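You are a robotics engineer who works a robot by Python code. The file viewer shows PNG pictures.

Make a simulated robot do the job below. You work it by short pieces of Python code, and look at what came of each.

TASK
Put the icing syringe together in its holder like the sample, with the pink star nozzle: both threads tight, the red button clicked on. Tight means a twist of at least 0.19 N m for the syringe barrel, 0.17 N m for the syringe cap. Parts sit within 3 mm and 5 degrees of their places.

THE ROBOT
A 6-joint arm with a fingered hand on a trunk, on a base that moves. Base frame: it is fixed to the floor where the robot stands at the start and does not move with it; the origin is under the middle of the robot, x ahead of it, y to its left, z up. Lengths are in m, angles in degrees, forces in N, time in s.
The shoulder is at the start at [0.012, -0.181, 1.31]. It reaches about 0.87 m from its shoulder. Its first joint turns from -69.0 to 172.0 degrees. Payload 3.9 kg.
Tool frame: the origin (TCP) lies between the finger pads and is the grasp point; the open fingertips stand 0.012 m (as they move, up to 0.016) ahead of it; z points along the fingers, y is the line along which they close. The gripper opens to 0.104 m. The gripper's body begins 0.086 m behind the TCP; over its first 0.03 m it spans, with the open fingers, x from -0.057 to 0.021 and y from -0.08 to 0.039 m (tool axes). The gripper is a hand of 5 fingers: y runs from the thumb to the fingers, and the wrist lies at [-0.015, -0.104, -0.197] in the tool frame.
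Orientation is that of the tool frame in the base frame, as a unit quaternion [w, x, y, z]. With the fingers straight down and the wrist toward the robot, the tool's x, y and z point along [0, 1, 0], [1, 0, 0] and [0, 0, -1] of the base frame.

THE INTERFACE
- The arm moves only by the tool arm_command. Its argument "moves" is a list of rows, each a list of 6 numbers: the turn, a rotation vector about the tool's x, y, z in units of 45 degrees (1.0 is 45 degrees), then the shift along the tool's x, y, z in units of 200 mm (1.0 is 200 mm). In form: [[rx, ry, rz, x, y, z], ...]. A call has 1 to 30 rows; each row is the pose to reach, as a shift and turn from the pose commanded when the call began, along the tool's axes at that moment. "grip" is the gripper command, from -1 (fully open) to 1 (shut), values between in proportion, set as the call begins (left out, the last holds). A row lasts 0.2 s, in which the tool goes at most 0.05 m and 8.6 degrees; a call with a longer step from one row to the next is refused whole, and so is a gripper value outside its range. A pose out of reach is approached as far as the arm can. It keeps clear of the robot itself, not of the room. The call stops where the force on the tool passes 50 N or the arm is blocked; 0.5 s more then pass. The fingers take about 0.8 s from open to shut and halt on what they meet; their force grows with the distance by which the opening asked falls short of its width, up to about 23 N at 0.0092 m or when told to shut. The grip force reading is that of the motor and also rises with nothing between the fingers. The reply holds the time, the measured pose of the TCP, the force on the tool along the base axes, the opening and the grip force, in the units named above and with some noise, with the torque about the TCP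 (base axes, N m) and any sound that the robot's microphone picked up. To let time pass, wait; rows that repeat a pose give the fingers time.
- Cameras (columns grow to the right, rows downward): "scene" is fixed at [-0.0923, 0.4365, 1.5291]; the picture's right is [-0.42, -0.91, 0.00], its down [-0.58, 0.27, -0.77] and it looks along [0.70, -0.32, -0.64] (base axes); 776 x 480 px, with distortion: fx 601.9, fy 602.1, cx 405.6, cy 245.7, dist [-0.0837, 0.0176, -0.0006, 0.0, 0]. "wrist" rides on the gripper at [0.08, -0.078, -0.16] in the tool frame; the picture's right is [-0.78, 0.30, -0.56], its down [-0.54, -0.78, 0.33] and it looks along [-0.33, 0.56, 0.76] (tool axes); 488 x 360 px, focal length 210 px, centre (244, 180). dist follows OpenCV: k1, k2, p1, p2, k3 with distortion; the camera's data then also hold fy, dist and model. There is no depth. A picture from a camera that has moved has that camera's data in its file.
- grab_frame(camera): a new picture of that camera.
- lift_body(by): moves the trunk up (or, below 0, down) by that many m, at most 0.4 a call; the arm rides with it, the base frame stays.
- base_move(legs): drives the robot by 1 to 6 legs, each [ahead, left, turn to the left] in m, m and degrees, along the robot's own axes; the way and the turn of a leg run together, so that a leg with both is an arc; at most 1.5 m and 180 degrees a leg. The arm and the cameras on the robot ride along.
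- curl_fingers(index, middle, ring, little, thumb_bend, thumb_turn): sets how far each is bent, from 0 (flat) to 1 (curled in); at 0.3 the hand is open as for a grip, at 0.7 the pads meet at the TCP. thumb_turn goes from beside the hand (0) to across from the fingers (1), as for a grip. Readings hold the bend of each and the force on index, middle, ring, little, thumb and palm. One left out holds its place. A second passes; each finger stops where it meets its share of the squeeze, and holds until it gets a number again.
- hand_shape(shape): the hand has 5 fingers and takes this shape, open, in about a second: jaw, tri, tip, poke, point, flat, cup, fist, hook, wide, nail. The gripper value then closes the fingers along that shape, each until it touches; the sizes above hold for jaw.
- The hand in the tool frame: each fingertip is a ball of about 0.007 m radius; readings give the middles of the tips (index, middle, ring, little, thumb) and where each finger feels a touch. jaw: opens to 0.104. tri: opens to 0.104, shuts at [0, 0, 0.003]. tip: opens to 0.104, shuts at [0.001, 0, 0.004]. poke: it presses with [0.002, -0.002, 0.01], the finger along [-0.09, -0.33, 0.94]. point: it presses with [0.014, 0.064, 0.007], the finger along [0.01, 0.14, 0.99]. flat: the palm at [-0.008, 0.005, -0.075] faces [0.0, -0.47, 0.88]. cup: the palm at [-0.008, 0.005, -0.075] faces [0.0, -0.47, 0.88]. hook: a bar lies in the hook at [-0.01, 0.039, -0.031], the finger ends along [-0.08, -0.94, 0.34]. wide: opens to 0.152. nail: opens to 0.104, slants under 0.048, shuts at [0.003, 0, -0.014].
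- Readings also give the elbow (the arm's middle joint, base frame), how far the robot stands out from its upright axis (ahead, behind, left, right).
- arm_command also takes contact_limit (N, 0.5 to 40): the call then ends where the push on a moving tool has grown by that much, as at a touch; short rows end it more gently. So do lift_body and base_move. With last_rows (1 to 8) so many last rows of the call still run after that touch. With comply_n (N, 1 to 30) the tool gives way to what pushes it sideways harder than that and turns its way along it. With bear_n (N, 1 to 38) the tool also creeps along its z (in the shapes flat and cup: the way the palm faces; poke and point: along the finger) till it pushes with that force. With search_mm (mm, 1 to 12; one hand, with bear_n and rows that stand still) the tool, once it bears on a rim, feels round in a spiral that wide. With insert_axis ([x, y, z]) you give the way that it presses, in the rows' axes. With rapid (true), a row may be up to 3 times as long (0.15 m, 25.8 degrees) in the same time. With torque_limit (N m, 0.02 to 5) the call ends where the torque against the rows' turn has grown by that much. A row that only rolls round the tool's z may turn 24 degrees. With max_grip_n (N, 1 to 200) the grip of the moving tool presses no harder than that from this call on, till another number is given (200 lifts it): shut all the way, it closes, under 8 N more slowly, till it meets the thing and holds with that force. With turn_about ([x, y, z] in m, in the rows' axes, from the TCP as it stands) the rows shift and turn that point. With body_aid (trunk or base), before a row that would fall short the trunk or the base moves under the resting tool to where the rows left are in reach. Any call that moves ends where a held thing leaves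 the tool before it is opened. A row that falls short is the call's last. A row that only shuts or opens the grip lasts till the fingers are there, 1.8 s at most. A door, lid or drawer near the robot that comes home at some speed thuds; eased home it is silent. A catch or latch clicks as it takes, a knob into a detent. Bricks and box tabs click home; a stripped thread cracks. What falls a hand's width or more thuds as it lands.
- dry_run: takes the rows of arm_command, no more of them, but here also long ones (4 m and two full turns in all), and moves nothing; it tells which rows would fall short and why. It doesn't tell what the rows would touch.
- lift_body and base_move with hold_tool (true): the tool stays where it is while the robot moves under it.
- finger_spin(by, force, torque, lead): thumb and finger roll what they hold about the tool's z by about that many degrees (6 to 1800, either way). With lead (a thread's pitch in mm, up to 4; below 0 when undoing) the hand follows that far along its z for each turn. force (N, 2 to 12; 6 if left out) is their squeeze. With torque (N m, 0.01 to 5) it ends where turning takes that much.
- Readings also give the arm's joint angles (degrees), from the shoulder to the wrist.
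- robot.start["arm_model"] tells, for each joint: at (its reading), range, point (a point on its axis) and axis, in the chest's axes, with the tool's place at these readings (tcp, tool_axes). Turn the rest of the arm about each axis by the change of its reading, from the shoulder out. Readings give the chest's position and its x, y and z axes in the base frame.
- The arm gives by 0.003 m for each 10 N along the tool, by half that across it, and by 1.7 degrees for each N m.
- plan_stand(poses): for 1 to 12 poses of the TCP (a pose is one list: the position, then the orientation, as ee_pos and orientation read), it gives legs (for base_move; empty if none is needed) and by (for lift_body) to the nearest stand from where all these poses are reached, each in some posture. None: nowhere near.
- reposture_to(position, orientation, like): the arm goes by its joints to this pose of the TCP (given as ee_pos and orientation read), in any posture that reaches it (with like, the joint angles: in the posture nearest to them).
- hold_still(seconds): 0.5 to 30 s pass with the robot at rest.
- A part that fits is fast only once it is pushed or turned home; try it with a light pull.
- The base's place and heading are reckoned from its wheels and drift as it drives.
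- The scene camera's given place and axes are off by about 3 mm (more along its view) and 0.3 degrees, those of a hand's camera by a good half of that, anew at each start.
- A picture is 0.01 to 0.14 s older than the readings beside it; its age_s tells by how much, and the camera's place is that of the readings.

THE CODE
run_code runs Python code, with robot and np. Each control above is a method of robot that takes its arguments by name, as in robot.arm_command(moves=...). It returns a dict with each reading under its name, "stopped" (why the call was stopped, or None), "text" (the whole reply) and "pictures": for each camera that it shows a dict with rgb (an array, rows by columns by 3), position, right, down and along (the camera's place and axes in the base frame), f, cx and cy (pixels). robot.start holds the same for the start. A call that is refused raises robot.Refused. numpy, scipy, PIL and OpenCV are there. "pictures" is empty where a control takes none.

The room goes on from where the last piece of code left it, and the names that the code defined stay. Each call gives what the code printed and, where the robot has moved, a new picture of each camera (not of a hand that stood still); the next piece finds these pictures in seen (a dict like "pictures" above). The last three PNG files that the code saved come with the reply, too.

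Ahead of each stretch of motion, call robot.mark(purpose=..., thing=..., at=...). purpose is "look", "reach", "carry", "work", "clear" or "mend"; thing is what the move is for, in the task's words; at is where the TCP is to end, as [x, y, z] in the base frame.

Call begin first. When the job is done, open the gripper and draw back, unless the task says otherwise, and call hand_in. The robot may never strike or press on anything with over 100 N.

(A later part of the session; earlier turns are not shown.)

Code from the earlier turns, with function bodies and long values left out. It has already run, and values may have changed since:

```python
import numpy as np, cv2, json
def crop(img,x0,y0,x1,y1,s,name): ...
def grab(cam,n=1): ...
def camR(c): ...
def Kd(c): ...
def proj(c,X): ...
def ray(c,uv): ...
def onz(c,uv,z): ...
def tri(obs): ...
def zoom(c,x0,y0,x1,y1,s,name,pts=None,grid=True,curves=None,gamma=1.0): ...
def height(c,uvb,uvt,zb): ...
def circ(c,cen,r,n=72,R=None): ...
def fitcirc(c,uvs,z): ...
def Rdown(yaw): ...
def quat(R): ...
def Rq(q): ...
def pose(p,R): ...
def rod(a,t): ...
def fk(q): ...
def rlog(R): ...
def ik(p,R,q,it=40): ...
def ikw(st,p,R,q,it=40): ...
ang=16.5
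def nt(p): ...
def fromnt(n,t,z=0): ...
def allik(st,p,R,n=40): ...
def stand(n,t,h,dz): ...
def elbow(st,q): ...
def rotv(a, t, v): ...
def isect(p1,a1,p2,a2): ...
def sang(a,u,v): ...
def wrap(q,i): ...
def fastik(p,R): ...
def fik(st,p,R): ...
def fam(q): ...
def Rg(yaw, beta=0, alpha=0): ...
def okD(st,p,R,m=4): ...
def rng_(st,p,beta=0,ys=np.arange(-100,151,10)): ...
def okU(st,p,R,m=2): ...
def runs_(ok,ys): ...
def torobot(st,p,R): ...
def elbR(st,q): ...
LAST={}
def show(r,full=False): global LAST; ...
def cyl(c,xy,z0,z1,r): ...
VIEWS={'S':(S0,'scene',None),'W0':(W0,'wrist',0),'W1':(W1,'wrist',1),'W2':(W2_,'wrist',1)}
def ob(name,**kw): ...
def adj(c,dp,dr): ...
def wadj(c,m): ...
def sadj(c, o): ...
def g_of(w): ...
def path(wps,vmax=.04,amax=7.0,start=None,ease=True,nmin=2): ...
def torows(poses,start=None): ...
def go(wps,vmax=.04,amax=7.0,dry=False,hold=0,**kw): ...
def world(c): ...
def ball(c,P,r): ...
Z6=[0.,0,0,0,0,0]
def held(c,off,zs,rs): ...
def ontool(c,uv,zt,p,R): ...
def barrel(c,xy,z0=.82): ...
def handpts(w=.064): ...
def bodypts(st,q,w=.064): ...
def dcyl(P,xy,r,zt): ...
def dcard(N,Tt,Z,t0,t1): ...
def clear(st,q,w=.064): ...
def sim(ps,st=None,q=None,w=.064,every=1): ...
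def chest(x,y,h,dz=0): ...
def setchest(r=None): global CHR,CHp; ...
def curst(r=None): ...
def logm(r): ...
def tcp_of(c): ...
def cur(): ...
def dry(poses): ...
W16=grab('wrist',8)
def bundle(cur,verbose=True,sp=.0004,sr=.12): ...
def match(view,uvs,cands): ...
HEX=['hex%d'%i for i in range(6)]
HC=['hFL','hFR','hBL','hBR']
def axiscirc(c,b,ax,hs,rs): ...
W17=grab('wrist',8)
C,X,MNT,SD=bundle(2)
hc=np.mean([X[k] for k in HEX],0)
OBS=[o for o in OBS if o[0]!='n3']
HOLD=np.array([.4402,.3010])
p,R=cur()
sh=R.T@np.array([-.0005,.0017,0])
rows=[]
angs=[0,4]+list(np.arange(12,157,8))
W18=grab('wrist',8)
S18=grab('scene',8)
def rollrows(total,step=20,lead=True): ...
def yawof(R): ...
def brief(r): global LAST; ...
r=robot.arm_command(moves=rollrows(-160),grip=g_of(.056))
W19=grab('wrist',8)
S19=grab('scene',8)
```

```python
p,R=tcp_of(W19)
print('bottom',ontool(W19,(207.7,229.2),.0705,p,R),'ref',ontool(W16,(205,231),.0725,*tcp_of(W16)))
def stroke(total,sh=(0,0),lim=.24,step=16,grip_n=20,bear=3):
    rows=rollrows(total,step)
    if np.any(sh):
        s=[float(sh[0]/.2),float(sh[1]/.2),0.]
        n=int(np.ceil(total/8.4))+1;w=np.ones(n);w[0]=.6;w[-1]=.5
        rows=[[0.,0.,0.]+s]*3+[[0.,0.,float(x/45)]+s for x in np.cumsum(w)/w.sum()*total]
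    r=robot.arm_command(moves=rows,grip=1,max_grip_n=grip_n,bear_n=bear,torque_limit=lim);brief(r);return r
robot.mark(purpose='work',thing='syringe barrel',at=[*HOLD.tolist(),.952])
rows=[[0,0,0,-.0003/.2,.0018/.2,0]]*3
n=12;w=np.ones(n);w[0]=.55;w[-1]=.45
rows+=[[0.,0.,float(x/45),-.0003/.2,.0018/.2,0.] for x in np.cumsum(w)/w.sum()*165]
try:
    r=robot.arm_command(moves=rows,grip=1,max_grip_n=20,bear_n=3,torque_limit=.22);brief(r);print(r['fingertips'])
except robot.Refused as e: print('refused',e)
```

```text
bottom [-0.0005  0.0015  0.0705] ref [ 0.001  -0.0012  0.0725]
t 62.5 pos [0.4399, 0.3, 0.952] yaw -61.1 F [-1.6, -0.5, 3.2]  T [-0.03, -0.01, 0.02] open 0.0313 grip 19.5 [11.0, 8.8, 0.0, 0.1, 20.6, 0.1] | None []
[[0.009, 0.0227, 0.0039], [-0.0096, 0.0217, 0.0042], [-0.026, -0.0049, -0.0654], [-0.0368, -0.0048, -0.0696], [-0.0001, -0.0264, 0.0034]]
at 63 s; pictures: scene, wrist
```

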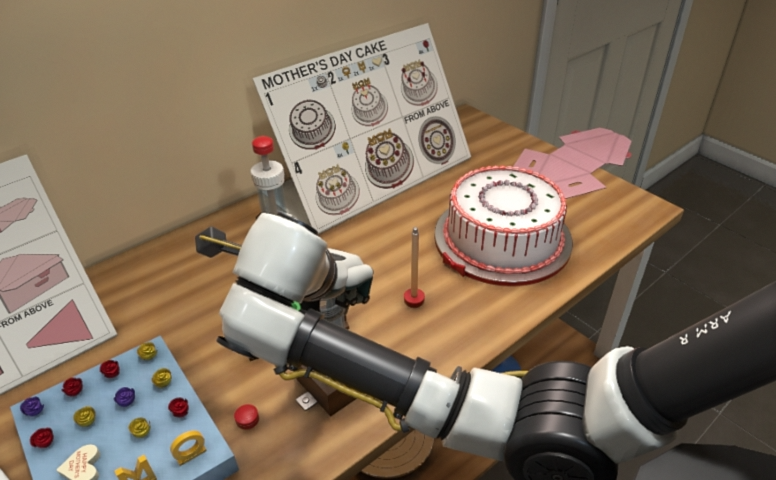

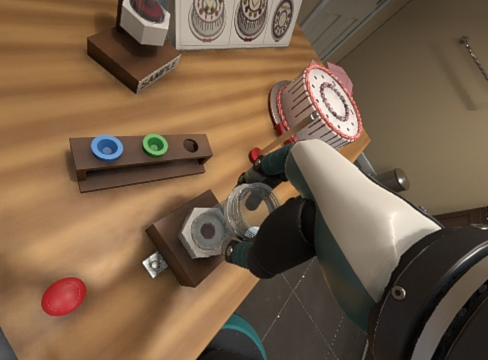

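```python
robot.mark(purpose='work',thing='syringe barrel',at=[*HOLD.tolist(),.950])
r=robot.arm_command(moves=rollrows(-165),grip=g_of(.056));brief(r)
W20=grab('wrist',4);S20=grab('scene',6)
r=robot.arm_command(moves=rollrows(165,11),grip=1,max_grip_n=11,bear_n=3,torque_limit=.12);brief(r)
zoom(W20,160,170,290,290,8,'a.png',gamma=.8)
zoom(S20,290,280,380,390,8,'b.png',gamma=.8)
```

```text
t 66.2 pos [0.4387, 0.2999, 0.9508] yaw 104.3 F [0.5, -0.3, 1.0]  T [0.02, 0.01, 0.01] open 0.0568 grip 0.0 [0.0, 0.0, 0.2, 0.0, 0.1, 0.0] | None []
t 71.4 pos [0.4408, 0.301, 0.9494] yaw -60.8 F [-0.6, -1.6, 3.8]  T [0.01, -0.04, 0.05] open 0.0341 grip 11.1 [6.8, 4.6, 0.0, 0.0, 9.8, 0.0] | None []
at 71 s; pictures: scene, wrist, a.png, b.png
```

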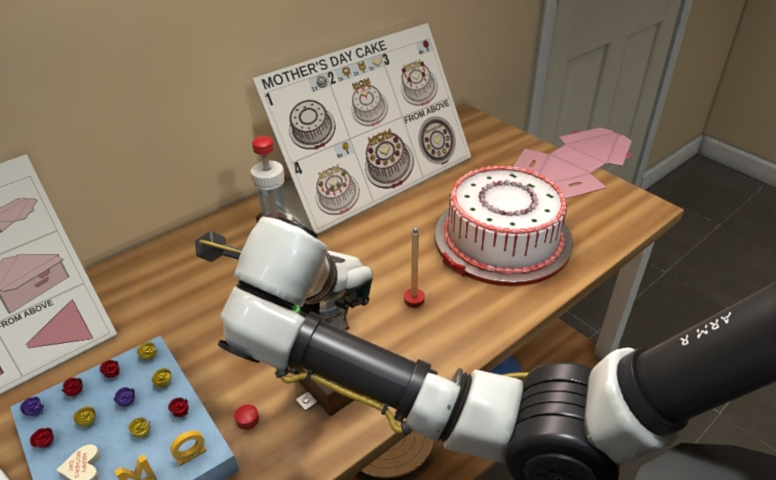

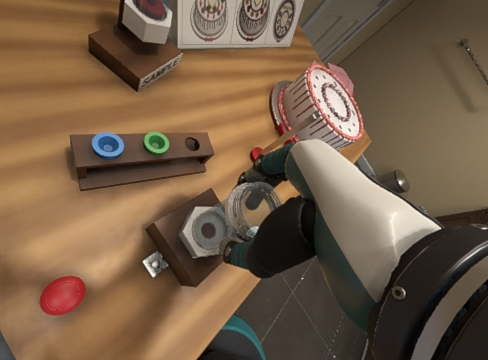

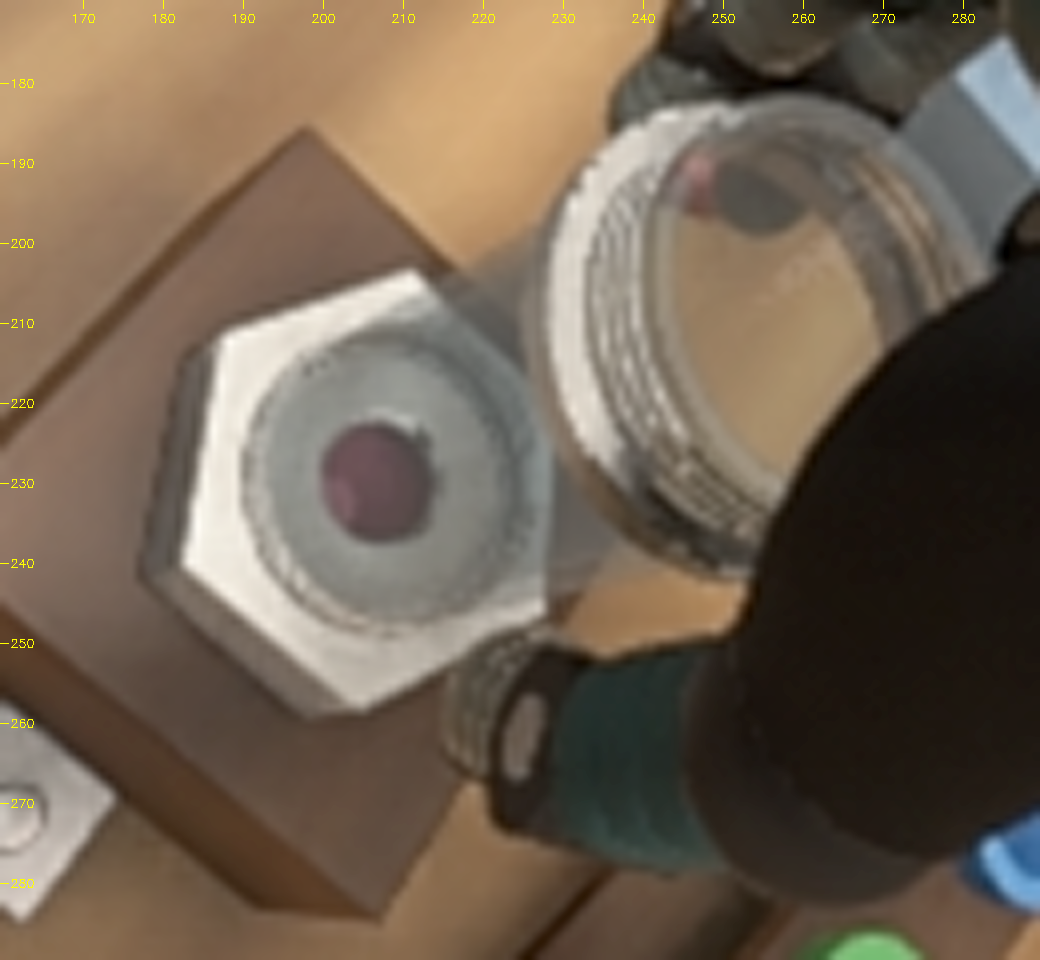

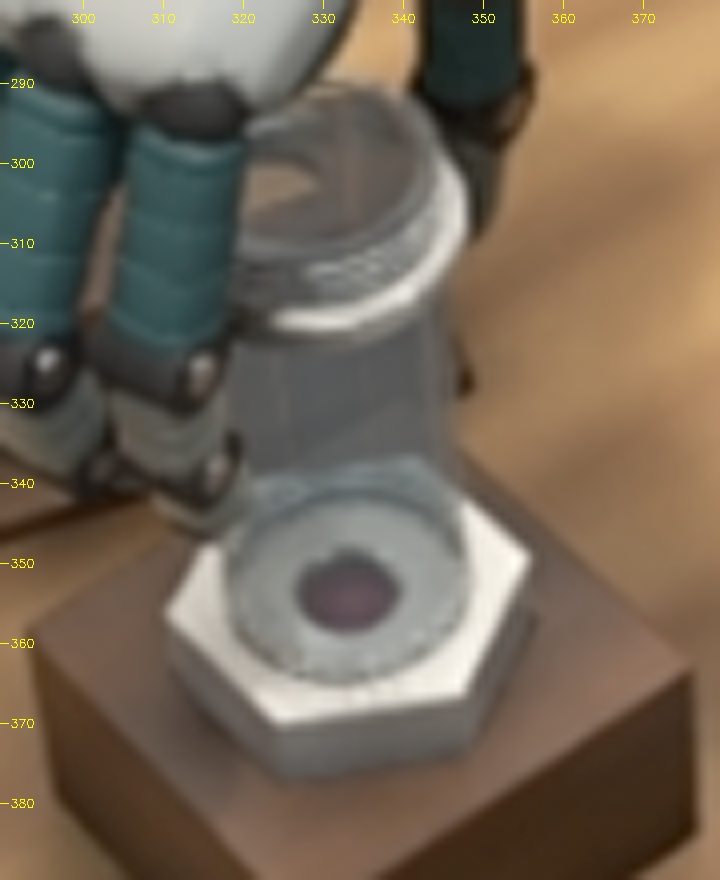

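```python
robot.mark(purpose='work',thing='syringe barrel',at=[*HOLD.tolist(),.947])
r=robot.arm_command(moves=rollrows(-165),grip=g_of(.056));brief(r)
W21=grab('wrist',4);S21=grab('scene',6)
r=robot.arm_command(moves=rollrows(165,10),grip=1,max_grip_n=12,bear_n=3,torque_limit=.12);brief(r)
zoom(S21,290,280,380,390,8,'b.png',gamma=.8)
```

```text
t 75.7 pos [0.4396, 0.3017, 0.9475] yaw 103.9 F [-0.2, 0.2, -0.1]  T [0.0, 0.01, 0.01] open 0.056 grip 0.1 [0.0, 0.0, 0.2, 0.1, 0.0, 0.0] | None []
t 81.3 pos [0.4395, 0.3002, 0.9439] yaw -60.9 F [-1.3, -0.5, 3.6]  T [0.0, 0.03, 0.04] open 0.0343 grip 12.1 [6.4, 5.9, 0.0, 0.1, 11.5, 0.0] | None []
at 81 s; pictures: scene, wrist, b.png
```

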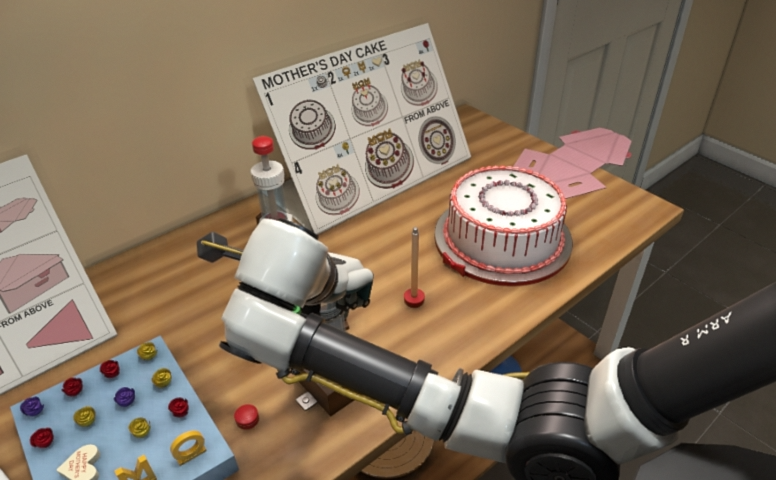

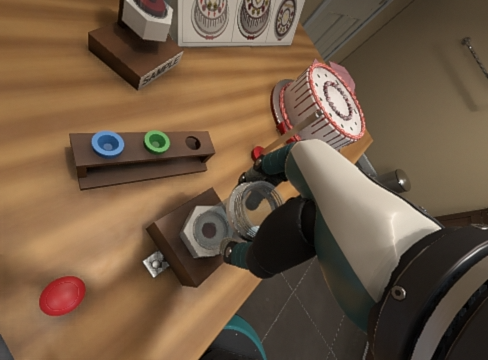

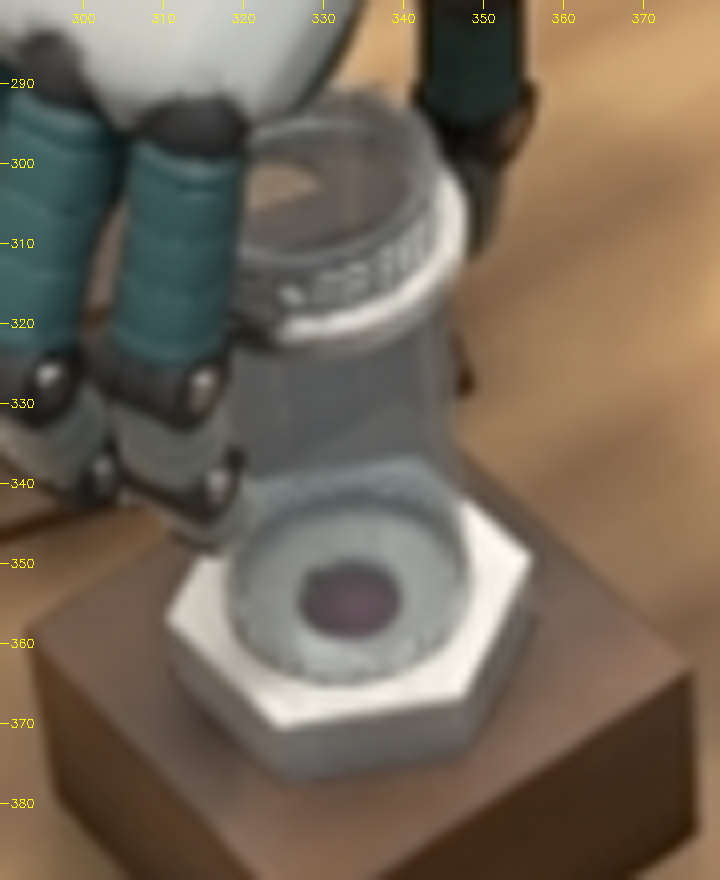

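```python
def back(total,up=0.0,w=.056):
    rows=rollrows(-total)
    for i,row in enumerate(rows[1:]): row[5]=-up/.2*min(1,(i+1)/4)
    r=robot.arm_command(moves=rows,grip=g_of(w));brief(r);return r
robot.mark(purpose='work',thing='syringe barrel',at=[*HOLD.tolist(),.945])
back(165,.003)
S22=grab('scene',6)
r=robot.arm_command(moves=rollrows(165,10),grip=1,max_grip_n=12,bear_n=3,torque_limit=.12);brief(r)
zoom(S22,290,280,380,390,8,'b.png',gamma=.8)
```

```text
t 84.9 pos [0.4402, 0.3004, 0.9467] yaw 104.3 F [0.3, 0.6, -0.1]  T [0.0, 0.01, -0.02] open 0.0564 grip 0.1 [0.0, 0.0, 0.0, 0.0, 0.0, 0.0] | None []
t 90.6 pos [0.44, 0.3007, 0.9457] yaw -60.9 F [-0.4, 0.1, 4.4]  T [0.03, 0.01, 0.05] open 0.0345 grip 12.0 [6.5, 5.5, 0.0, 0.0, 12.3, 0.0] | None []
at 91 s; pictures: scene, wrist, b.png
```

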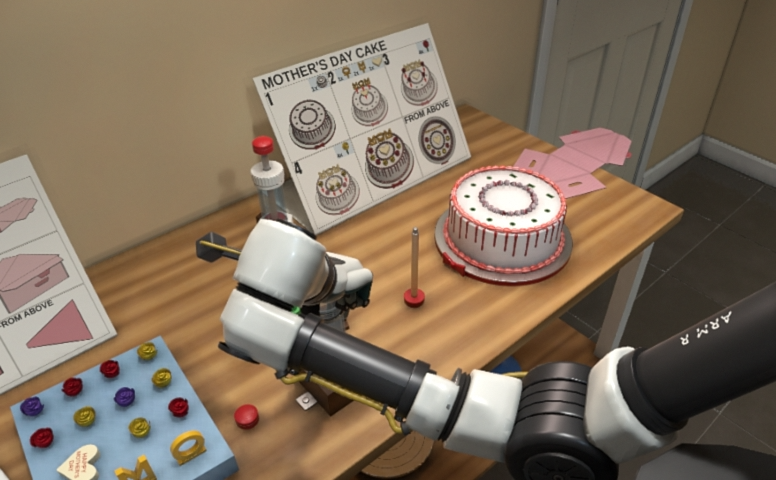

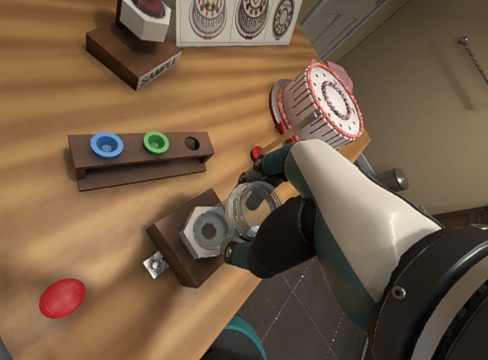

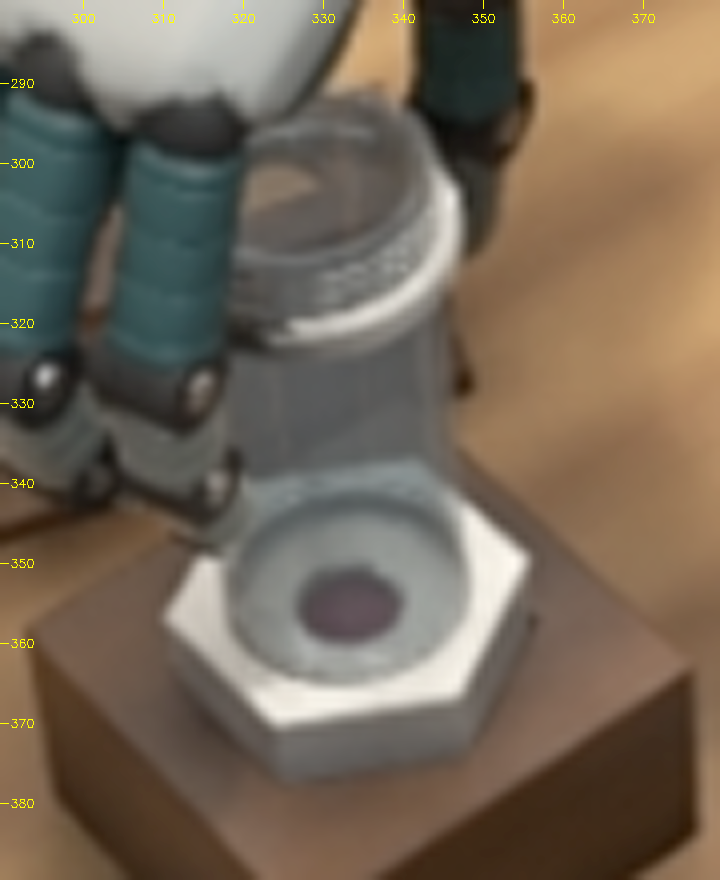

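```python
robot.mark(purpose='work',thing='syringe barrel',at=[*HOLD.tolist(),.944])
back(165,.001)
S23=grab('scene',6)
r=robot.arm_command(moves=rollrows(165,10),grip=1,max_grip_n=12,bear_n=3,torque_limit=.12);brief(r)
zoom(S23,290,280,380,390,8,'b.png',gamma=.8)
```

```text
t 94.2 pos [0.4397, 0.3032, 0.9449] yaw 104.4 F [-0.4, 0.0, -0.3]  T [-0.04, 0.03, -0.01] open 0.0564 grip 0.0 [0.0, 0.1, 0.2, 0.0, 0.1, 0.0] | None []
t 99.9 pos [0.4404, 0.3009, 0.9431] yaw -61.0 F [-1.4, -1.2, 3.2]  T [-0.03, -0.01, 0.02] open 0.0345 grip 12.4 [6.9, 4.7, 0.0, 0.1, 11.7, 0.0] | None []
at 100 s; pictures: scene, wrist, b.png
```

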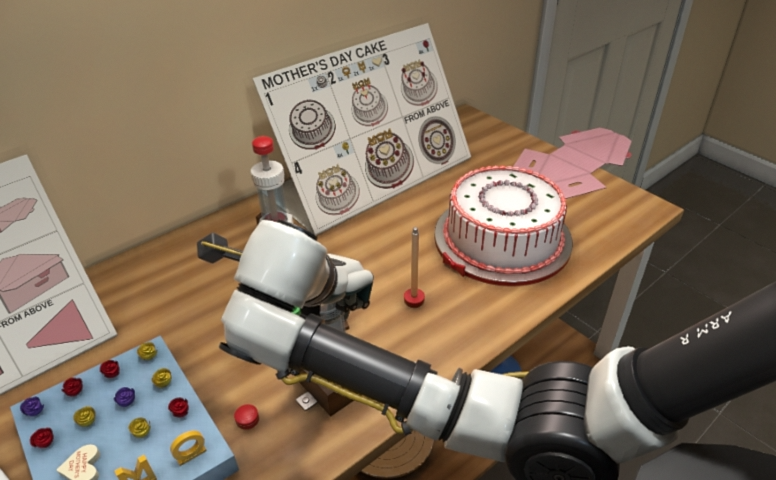

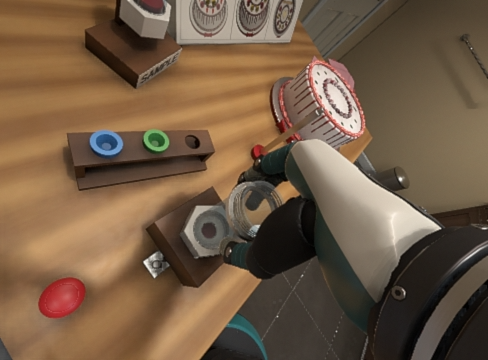

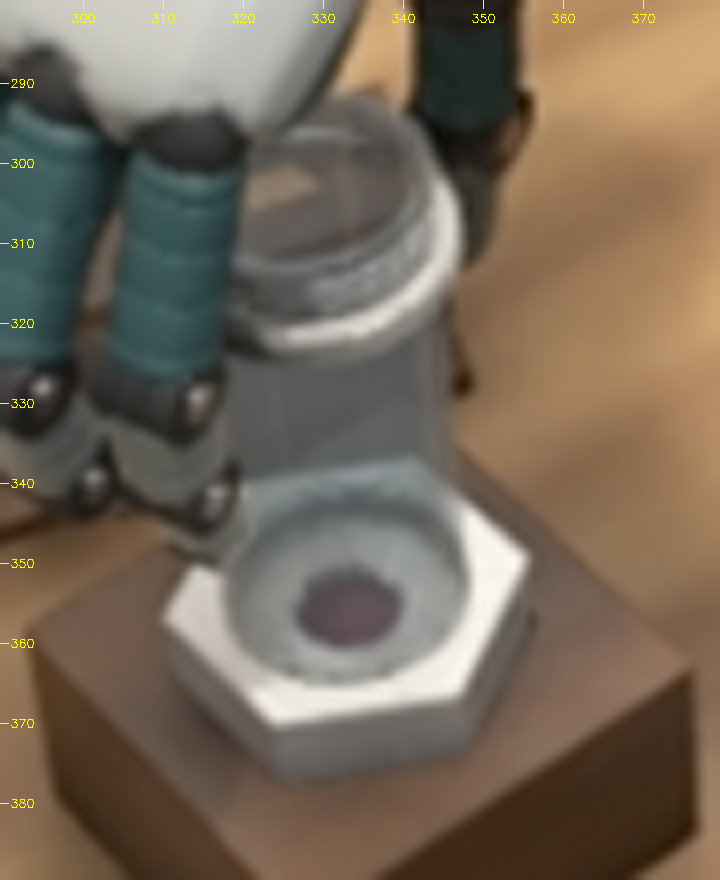

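```python
robot.mark(purpose='work',thing='syringe barrel',at=[*HOLD.tolist(),.943])
back(165,.001)
S24=grab('scene',6)
r=robot.arm_command(moves=rollrows(165,10),grip=1,max_grip_n=12,bear_n=3,torque_limit=.12);brief(r)
zoom(S24,290,280,380,390,8,'b.png',gamma=.8)
```

```text
t 103.9 pos [0.4397, 0.3013, 0.9429] yaw 104.1 F [0.0, 0.4, 0.1]  T [0.02, 0.03, 0.01] open 0.0557 grip 0.2 [0.1, 0.0, 0.1, 0.0, 0.0, 0.0] | None []
t 108.7 pos [0.4402, 0.2987, 0.9407] yaw -8.6 F [-1.1, -1.5, 2.0]  T [-0.01, 0.0, 0.09] open 0.0351 grip 12.0 [5.8, 4.9, 0.1, 0.0, 10.5, 0.1] | stopped in row 15: the torque grew by the amount asked; the commanded pose is now the measured one []
at 109 s; pictures: scene, wrist, b.png
```

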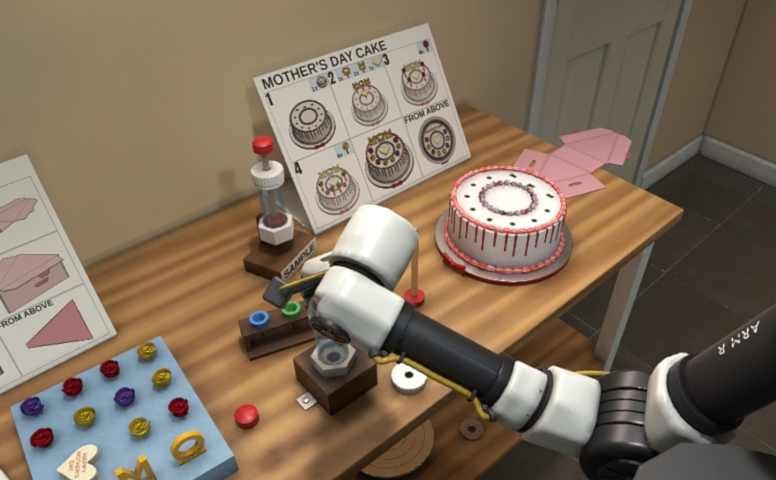

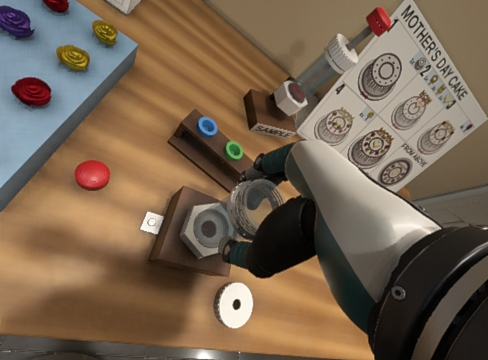

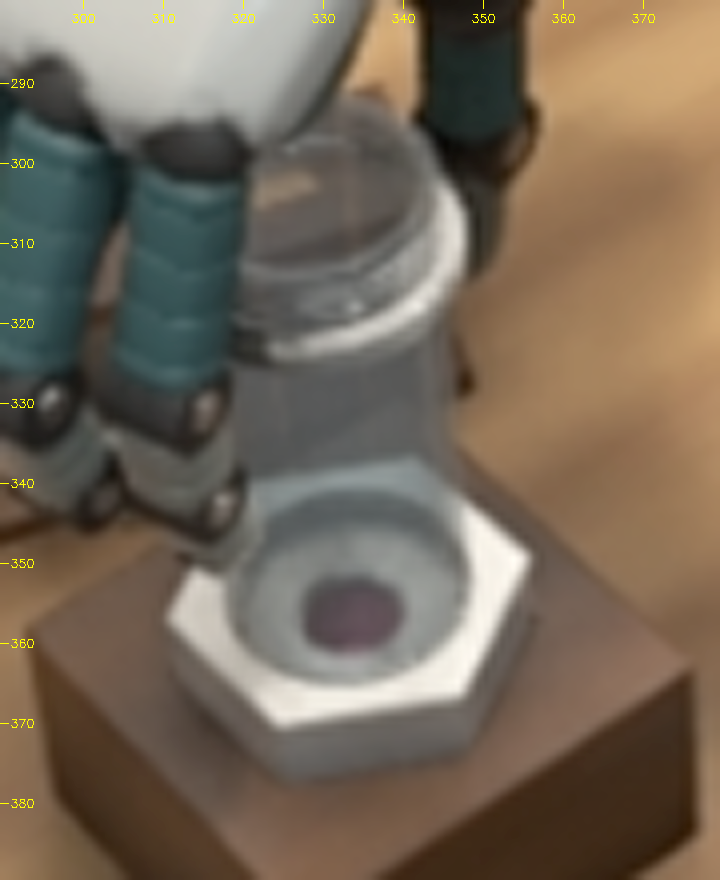

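```python
robot.mark(purpose='work',thing='syringe barrel',at=[*HOLD.tolist(),.941])
rows=[Z6]+[[0.,0.,float(a/45),0.,0.,0.] for a in np.arange(2.5,51,2.5)]
r=robot.arm_command(moves=rows,grip=1,max_grip_n=22,bear_n=3,torque_limit=.19);brief(r);print(r['text'])
```

```text
t 110.5 pos [0.4394, 0.2994, 0.9403] yaw -17.5 F [-1.0, -1.5, 2.9]  T [0.04, -0.05, 0.22] open 0.0297 grip 21.9 [11.8, 9.8, 0.1, 0.0, 20.8, 0.0] | stopped in row 6: the torque grew by the amount asked; the commanded pose is now the measured one []
time_s: 110.5
ee_pos: [0.4394, 0.2994, 0.9403]
orientation: [-0.007, 0.714, 0.7, 0.001]
force: [-1.0, -1.5, 2.9]
wrist_torque: [0.04, -0.05, 0.22]
opening: 0.0297
grasp_force: 21.9
shape: tri
bend: [0.58, 0.59, 1.0, 1.0, 0.58, 1.0]
finger forces: [11.8, 9.8, 0.1, 0.0, 20.8, 0.0]
fingertips: [[0.0091, 0.024, 0.0039], [-0.0094, 0.0223, 0.0039], [-0.0248, -0.0043, -0.0655], [-0.0364, -0.0057, -0.0711], [-0.0005, -0.0268, 0.0033]]
touch: [[0.0067, 0.0185, 0.0041], [-0.0073, 0.0182, 0.0036], -, -, [-0.0013, -0.0214, 0.003]]
joint angles: [16.6, 3.0, 0.0, 94.9, -23.2, -85.3, 44.5]
elbow: [0.1037, 0.1175, 1.0308]
joints allow a turn about the tool's z of: [70.0, -150.0]
trunk travel left (down, up): [-0.441, 0.016]
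robot x, y, heading: [-0.1328, 0.1537, 47.2]
stands out: [0.546, 0.32, 0.284, 0.382]
chest position: [-0.1537, 0.133, 1.3384]
chest axes: [[0.6817, 0.7317, -0.0014], [-0.7316, 0.6817, 0.0023], [0.0026, -0.0005, 1.0]]
stopped in row 6: the torque grew by the amount asked; the commanded pose is now the measured one
at 111 s; pictures: scene, wrist
```

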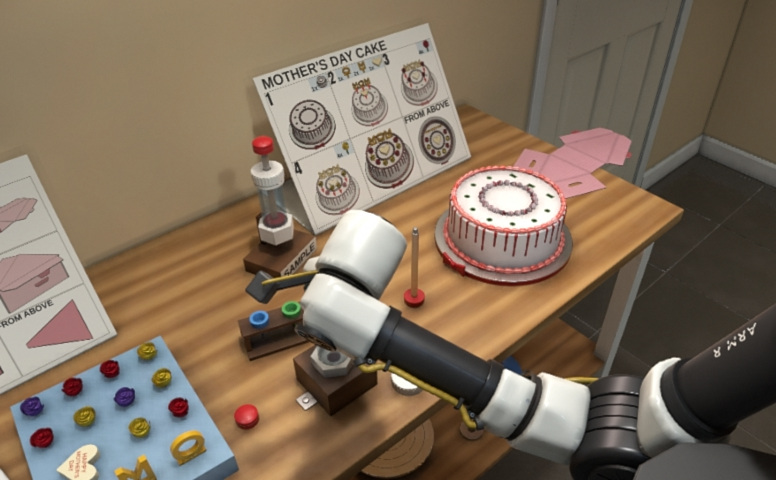

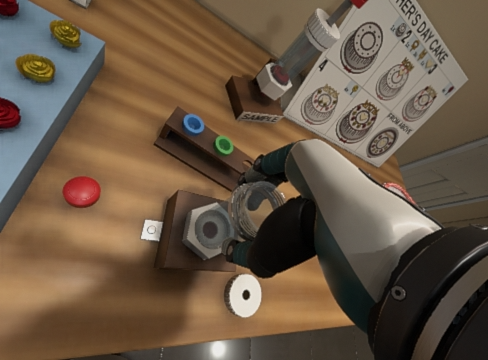

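```python
rows=[[0.,0.,float(a/45),0.,0.,0.] for a in np.arange(1.2,7.3,1.2)]
r=robot.arm_command(moves=rows,torque_limit=.08);brief(r)
```

```text
t 111.6 pos [0.4394, 0.2993, 0.9403] yaw -19.0 F [0.0, -0.7, 2.0]  T [0.0, 0.03, 0.25] open 0.0298 grip 22.3 [11.9, 9.8, 0.1, 0.1, 20.6, 0.0] | stopped in row 3: the torque grew by the amount asked; the commanded pose is now the measured one []
at 112 s; pictures: scene, wrist
```

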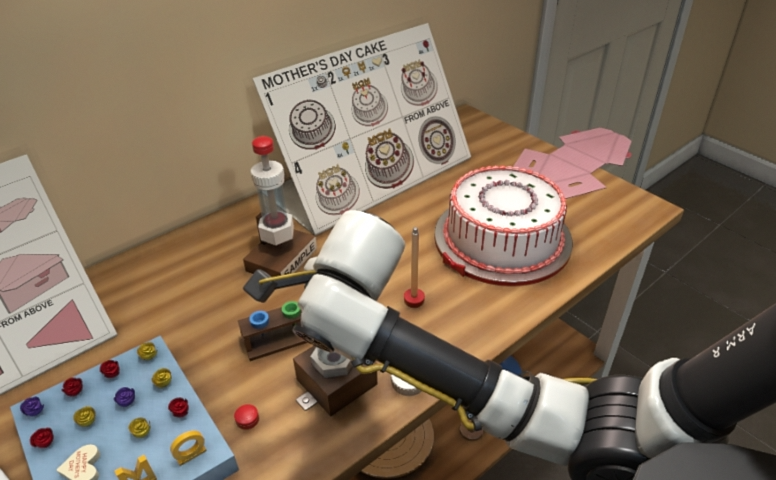

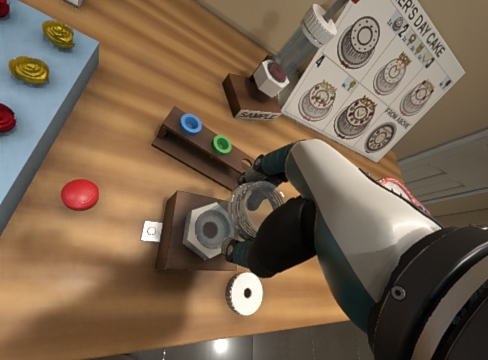

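```python
ST=curst();S25=grab('scene',6)
C,X,MNT,SD=bundle(2)
print(X['pist'],X['cap'],X['button'])
PLU=np.array([.5465,.127])
zoom(S25,385,215,445,315,8,'a.png',curves=cyl(C['S'],PLU,.821,.831,.017)+cyl(C['S'],PLU,.962,.970,.005))
p,R=cur()
for yaw in (30,45,60):
    print('yaw',yaw)
    wp=[([*HOLD,1.01],R),([*PLU,1.005],Rg(yaw)),([*PLU,.946],Rg(yaw)),([*PLU,.99],Rg(yaw)),([*(PLU*.5+HOLD*.5),1.10],Rg(yaw)),([*HOLD,1.125],Rg(yaw)),([*HOLD,1.0],Rg(yaw))]
    sim(path(wp,vmax=.04),w=.03,every=4)
    dry([(np.array(a),b) for a,b in wp])
```

```text
mount mm [0.5895 0.4146 0.0665] deg [-0.0336  0.1473  0.1903] sd [1.2079 1.1402 1.2933] [0.1121 0.1177 0.1206]
scene mm [-1.4355 -1.526  -0.3996] deg [ 0.0272 -0.1445  0.0338] odo [[0.0, 0.0, 0.0], [0.84, -0.59, -0.08], [2.0, -0.21, -0.09]]
big res [('hex5', 'W8', array([-0.1,  0.7])), ('hex5', 'W7', array([0.7, 0.1])), ('hex3', 'W8', array([0.8, 0.1]))]
[0.5471 0.1262 0.8303] [0.3983 0.2048 0.8359] [0.4312 0.4355 0.8327]
yaw 30
0 [0.44  0.301 0.962] [18, 4, 96, -23, -89, 45]  {'hold': 66}
4 [0.481 0.235 1.008] [13, 27, 108, 8, -89, 35]  {}
8 [0.539 0.139 1.005] [-5, 66, 102, 55, -54, 18]  {'plun': 27}
12 [0.535 0.146 1.014] [-4, 67, 102, 58, -55, 15]  {'plun': 36}
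16 [0.475 0.245 1.109] [20, 45, 116, 42, -91, 18]  {}
20 [0.44  0.301 1.039] [19, 23, 112, 21, -92, 9]  {}
22 [0.44  0.301 1.   ] [15, 21, 109, 20, -86, 7]  {}
every row is in reach
yaw 45
0 [0.44  0.301 0.962] [18, 4, 96, -23, -89, 45]  {'hold': 66}
4 [0.472 0.25  1.009] [15, 23, 108, 5, -91, 33]  {}
8 [0.517 0.175 1.006] [1, 57, 105, 48, -64, 18]  {'plun': 51}
12 [0.546 0.127 0.951] [2, 59, 88, 71, -56, -20]  {'plun': 8}
16 [0.509 0.189 1.069] [7, 66, 106, 68, -66, 1]  {}
20 [0.44  0.301 1.117] [28, 32, 114, 41, -100, 3]  {}
24 [0.44  0.301 1.   ] [16, 27, 108, 34, -84, -4]  {}
every row is in reach
yaw 60
0 [0.44  0.301 0.962] [18, 4, 96, -23, -89, 45]  {'hold': 66}
4 [0.466 0.259 1.009] [15, 21, 108, 3, -91, 32]  {}
8 [0.503 0.198 1.007] [4, 51, 107, 43, -69, 17]  {}
12 [0.54  0.138 1.005] [6, 65, 90, 81, -62, -28]  {'plun': 24}
16 [0.537 0.142 1.009] [9, 63, 89, 83, -66, -33]  {'plun': 28}
20 [0.476 0.242 1.108] [22, 53, 107, 68, -85, -11]  {}
24 [0.44  0.301 1.039] [21, 33, 107, 50, -89, -15]  {}
26 [0.44  0.301 1.   ] [18, 31, 104, 47, -85, -18]  {}
every row is in reach
at 112 s; pictures: scene, wrist, a.png
```

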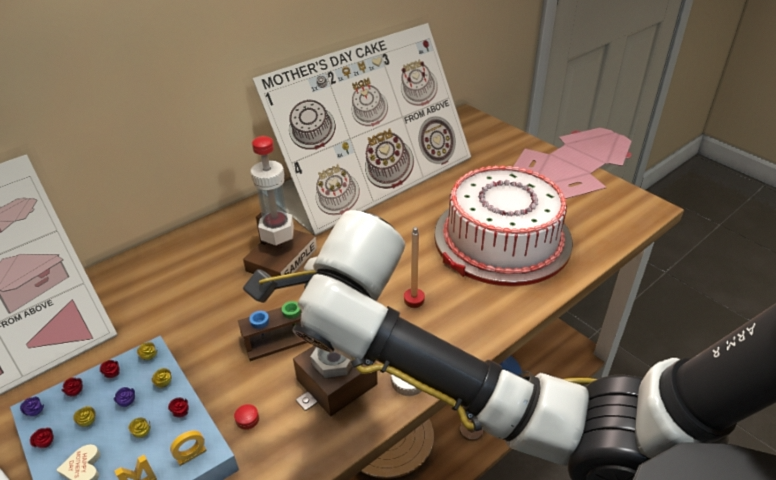

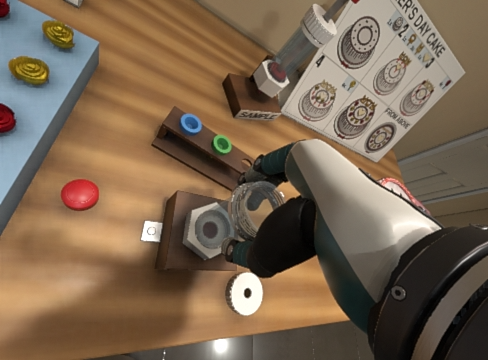

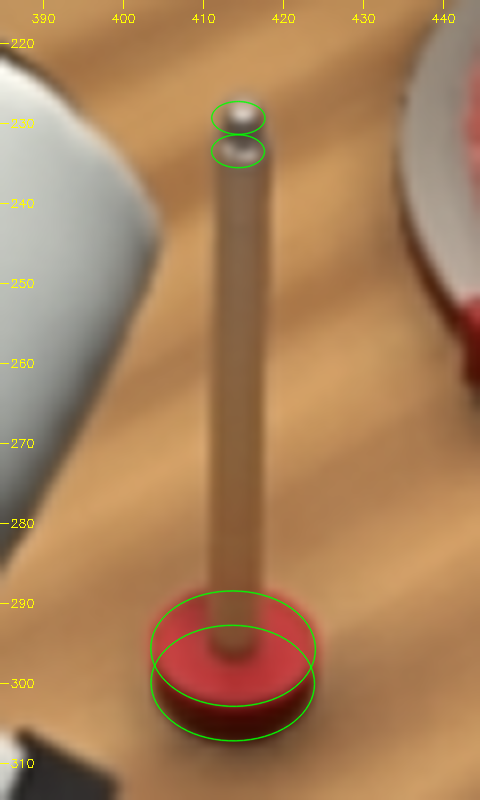

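```python
PLU=np.array([.5470,.1263]);RP=Rg(55)
p,R=cur()
robot.mark(purpose='clear',thing='syringe barrel',at=[*HOLD.tolist(),1.01])
ps=[(p,R),(p+[0,0,.012],R),(p+[0,0,.035],R),(p+[0,0,.06],R)]
ps+=path([(np.r_[p[:2]+.2*(PLU-p[:2]),1.018],Rg(-2)),([*PLU,1.003],RP)],vmax=.035,amax=7.8,start=ps[-1])
robot.mark(purpose='reach',thing='plunger',at=[*PLU.tolist(),.946])
r=robot.arm_command(moves=torows(ps),grip=g_of(.062));brief(r)
r=robot.hand_shape(shape='tip');brief(r);print(r['fingertips'])
W26=grab('wrist',8);S26=grab('scene',8)
zoom(W26,150,180,270,290,8,'a.png',curves=cyl(W26,PLU,.821,.831,.017)+cyl(W26,PLU,.962,.970,.005),gamma=.8)
zoom(S26,290,280,380,390,8,'b.png',gamma=.8)
```

```text
t 115.9 pos [0.5447, 0.1252, 1.0029] yaw 54.9 F [0.4, 0.2, -1.2]  T [0.01, -0.03, -0.01] open 0.0624 grip 0.1 [0.0, 0.1, 0.0, 0.0, 0.0, 0.0] | None []
t 116.8 pos [0.5449, 0.1249, 1.003] yaw 54.8 F [-1.1, 0.3, -0.2]  T [0.04, -0.01, 0.03] open 0.0999 grip 0.0 [0.1, 0.0, 0.0, 0.1, 0.0, 0.1] | None []
[[0.0002, 0.055, 0.0034], [-0.0088, -0.0037, -0.0453], [-0.0245, -0.0064, -0.0545], [-0.0361, -0.0078, -0.0621], [0.0002, -0.0595, 0.0022]]
at 117 s; pictures: scene, wrist, a.png, b.png
```

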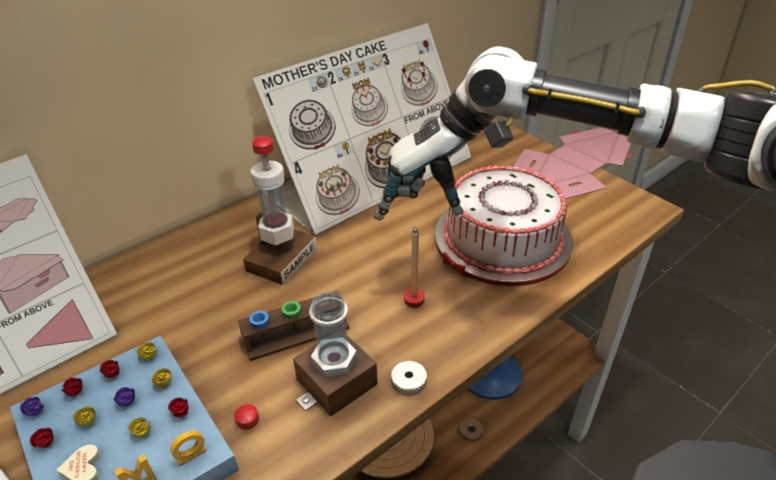

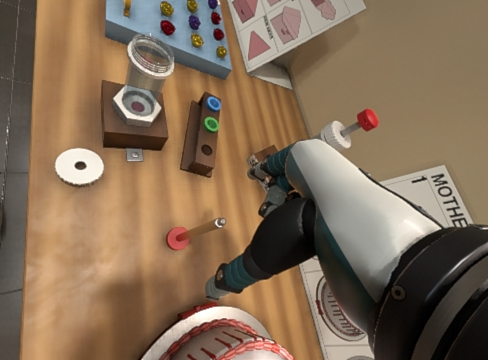

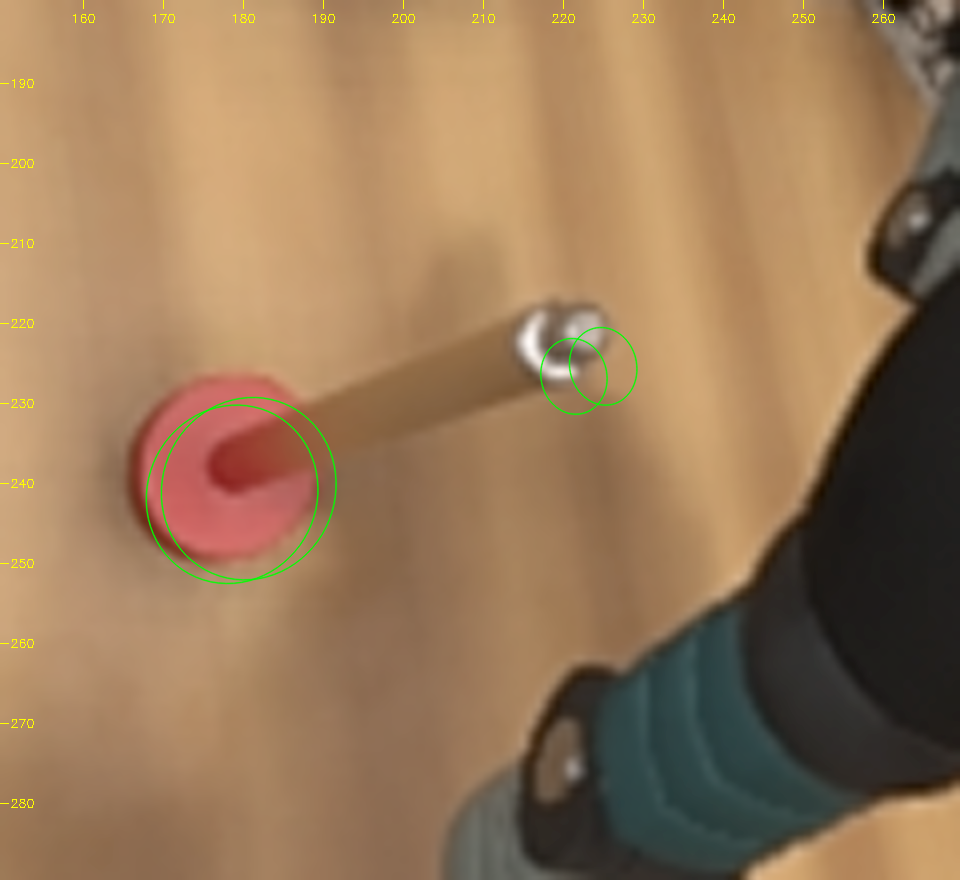

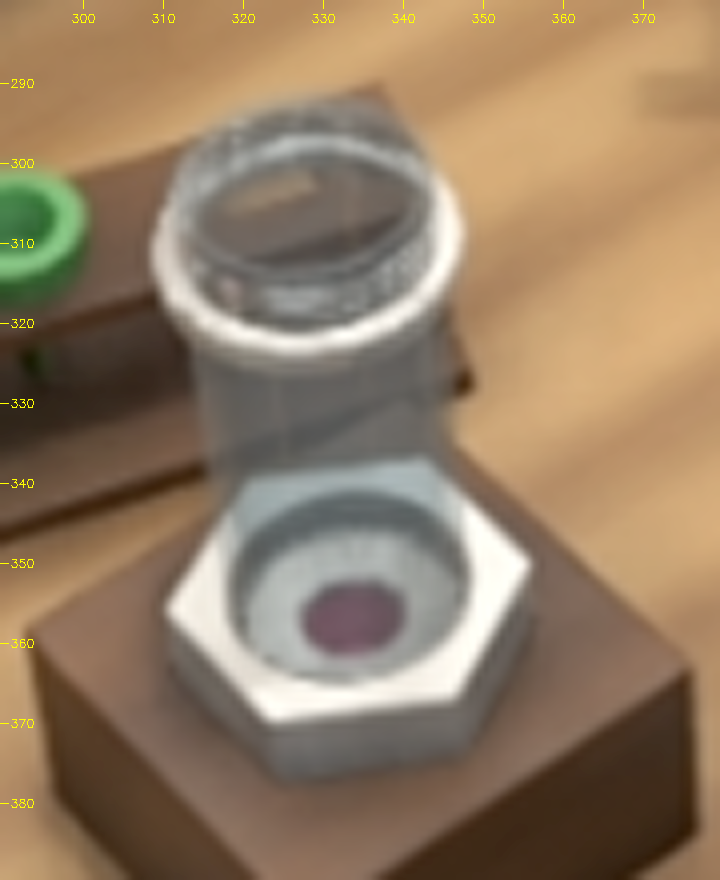

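```python
p,R=tcp_of(W26)
a=onz(W26,(219,222.3),.962);b=onz(W26,(178.7,237.8),.8305);c_=onz(W26,(222.7,220.7),.970)
print(a,b,c_,R.T@(a-p),R.T@(b-p))
PLUw=(a[:2]*.7+b[:2]*.3)
BIAS=np.array([.0012,.0005,0])
pp=np.array([*PLUw,.947])-RP@(BIAS+[.0003,0,0])
robot.mark(purpose='reach',thing='plunger',at=pp.tolist())
r=go([(pp+[0,0,.04],RP),(pp,RP)],vmax=.012,grip=g_of(.034),contact_limit=3);print(r['fingertips'])
W27=grab('wrist',8);S27=grab('scene',8)
p,R=tcp_of(W27);print(pp,p)
tips=np.array(r['fingertips'])@R.T+p
zoom(W27,170,170,280,280,9,'a.png',curves=cyl(W27,PLUw,.821,.831,.017)+cyl(W27,PLUw,.943,.962,.005)+[ball(W27,t,.006) for t in tips[[0,4]]],gamma=.8)
zoom(S27,370,190,460,315,7,'b.png')
```

```text
[0.5439 0.1303 0.962 ] [0.5431 0.1298 0.8305] [0.544  0.1306 0.97  ] [0.0013 0.0037 0.0405] [0.0021 0.0027 0.172 ]
{'time_s': 119.5, 'stopped': None, 'ee_pos': [0.5482, 0.1282, 0.9462], 'orientation': [-0.001, 0.163, 0.987, -0.003], 'force': [0.1, 0.5, 1.0], 'wrist_torque': [0.01, 0.0, -0.02], 'opening': 0.0325, 'grasp_force': 0.1, 'finger forces': [0.0, 0.1, 0.0, 0.1, 0.0, 0.0], 'joint angles': [6.7, 57.4, 0.0, 84.2, 75.9, -61.9, -33.4], 'robot x, y, heading': [-0.1328, 0.1537, 47.2], 'trunk travel left (down, up)': [-0.441, 0.016]}
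[[0.0008, 0.0233, 0.0044], [-0.0087, -0.0042, -0.0469], [-0.0245, -0.0064, -0.0545], [-0.0361, -0.0078, -0.0621], [-0.0006, -0.0253, 0.0034]]
[0.5449 0.1292 0.947 ] [0.5474 0.1268 0.9466]
at 120 s; pictures: scene, wrist, a.png, b.png
```

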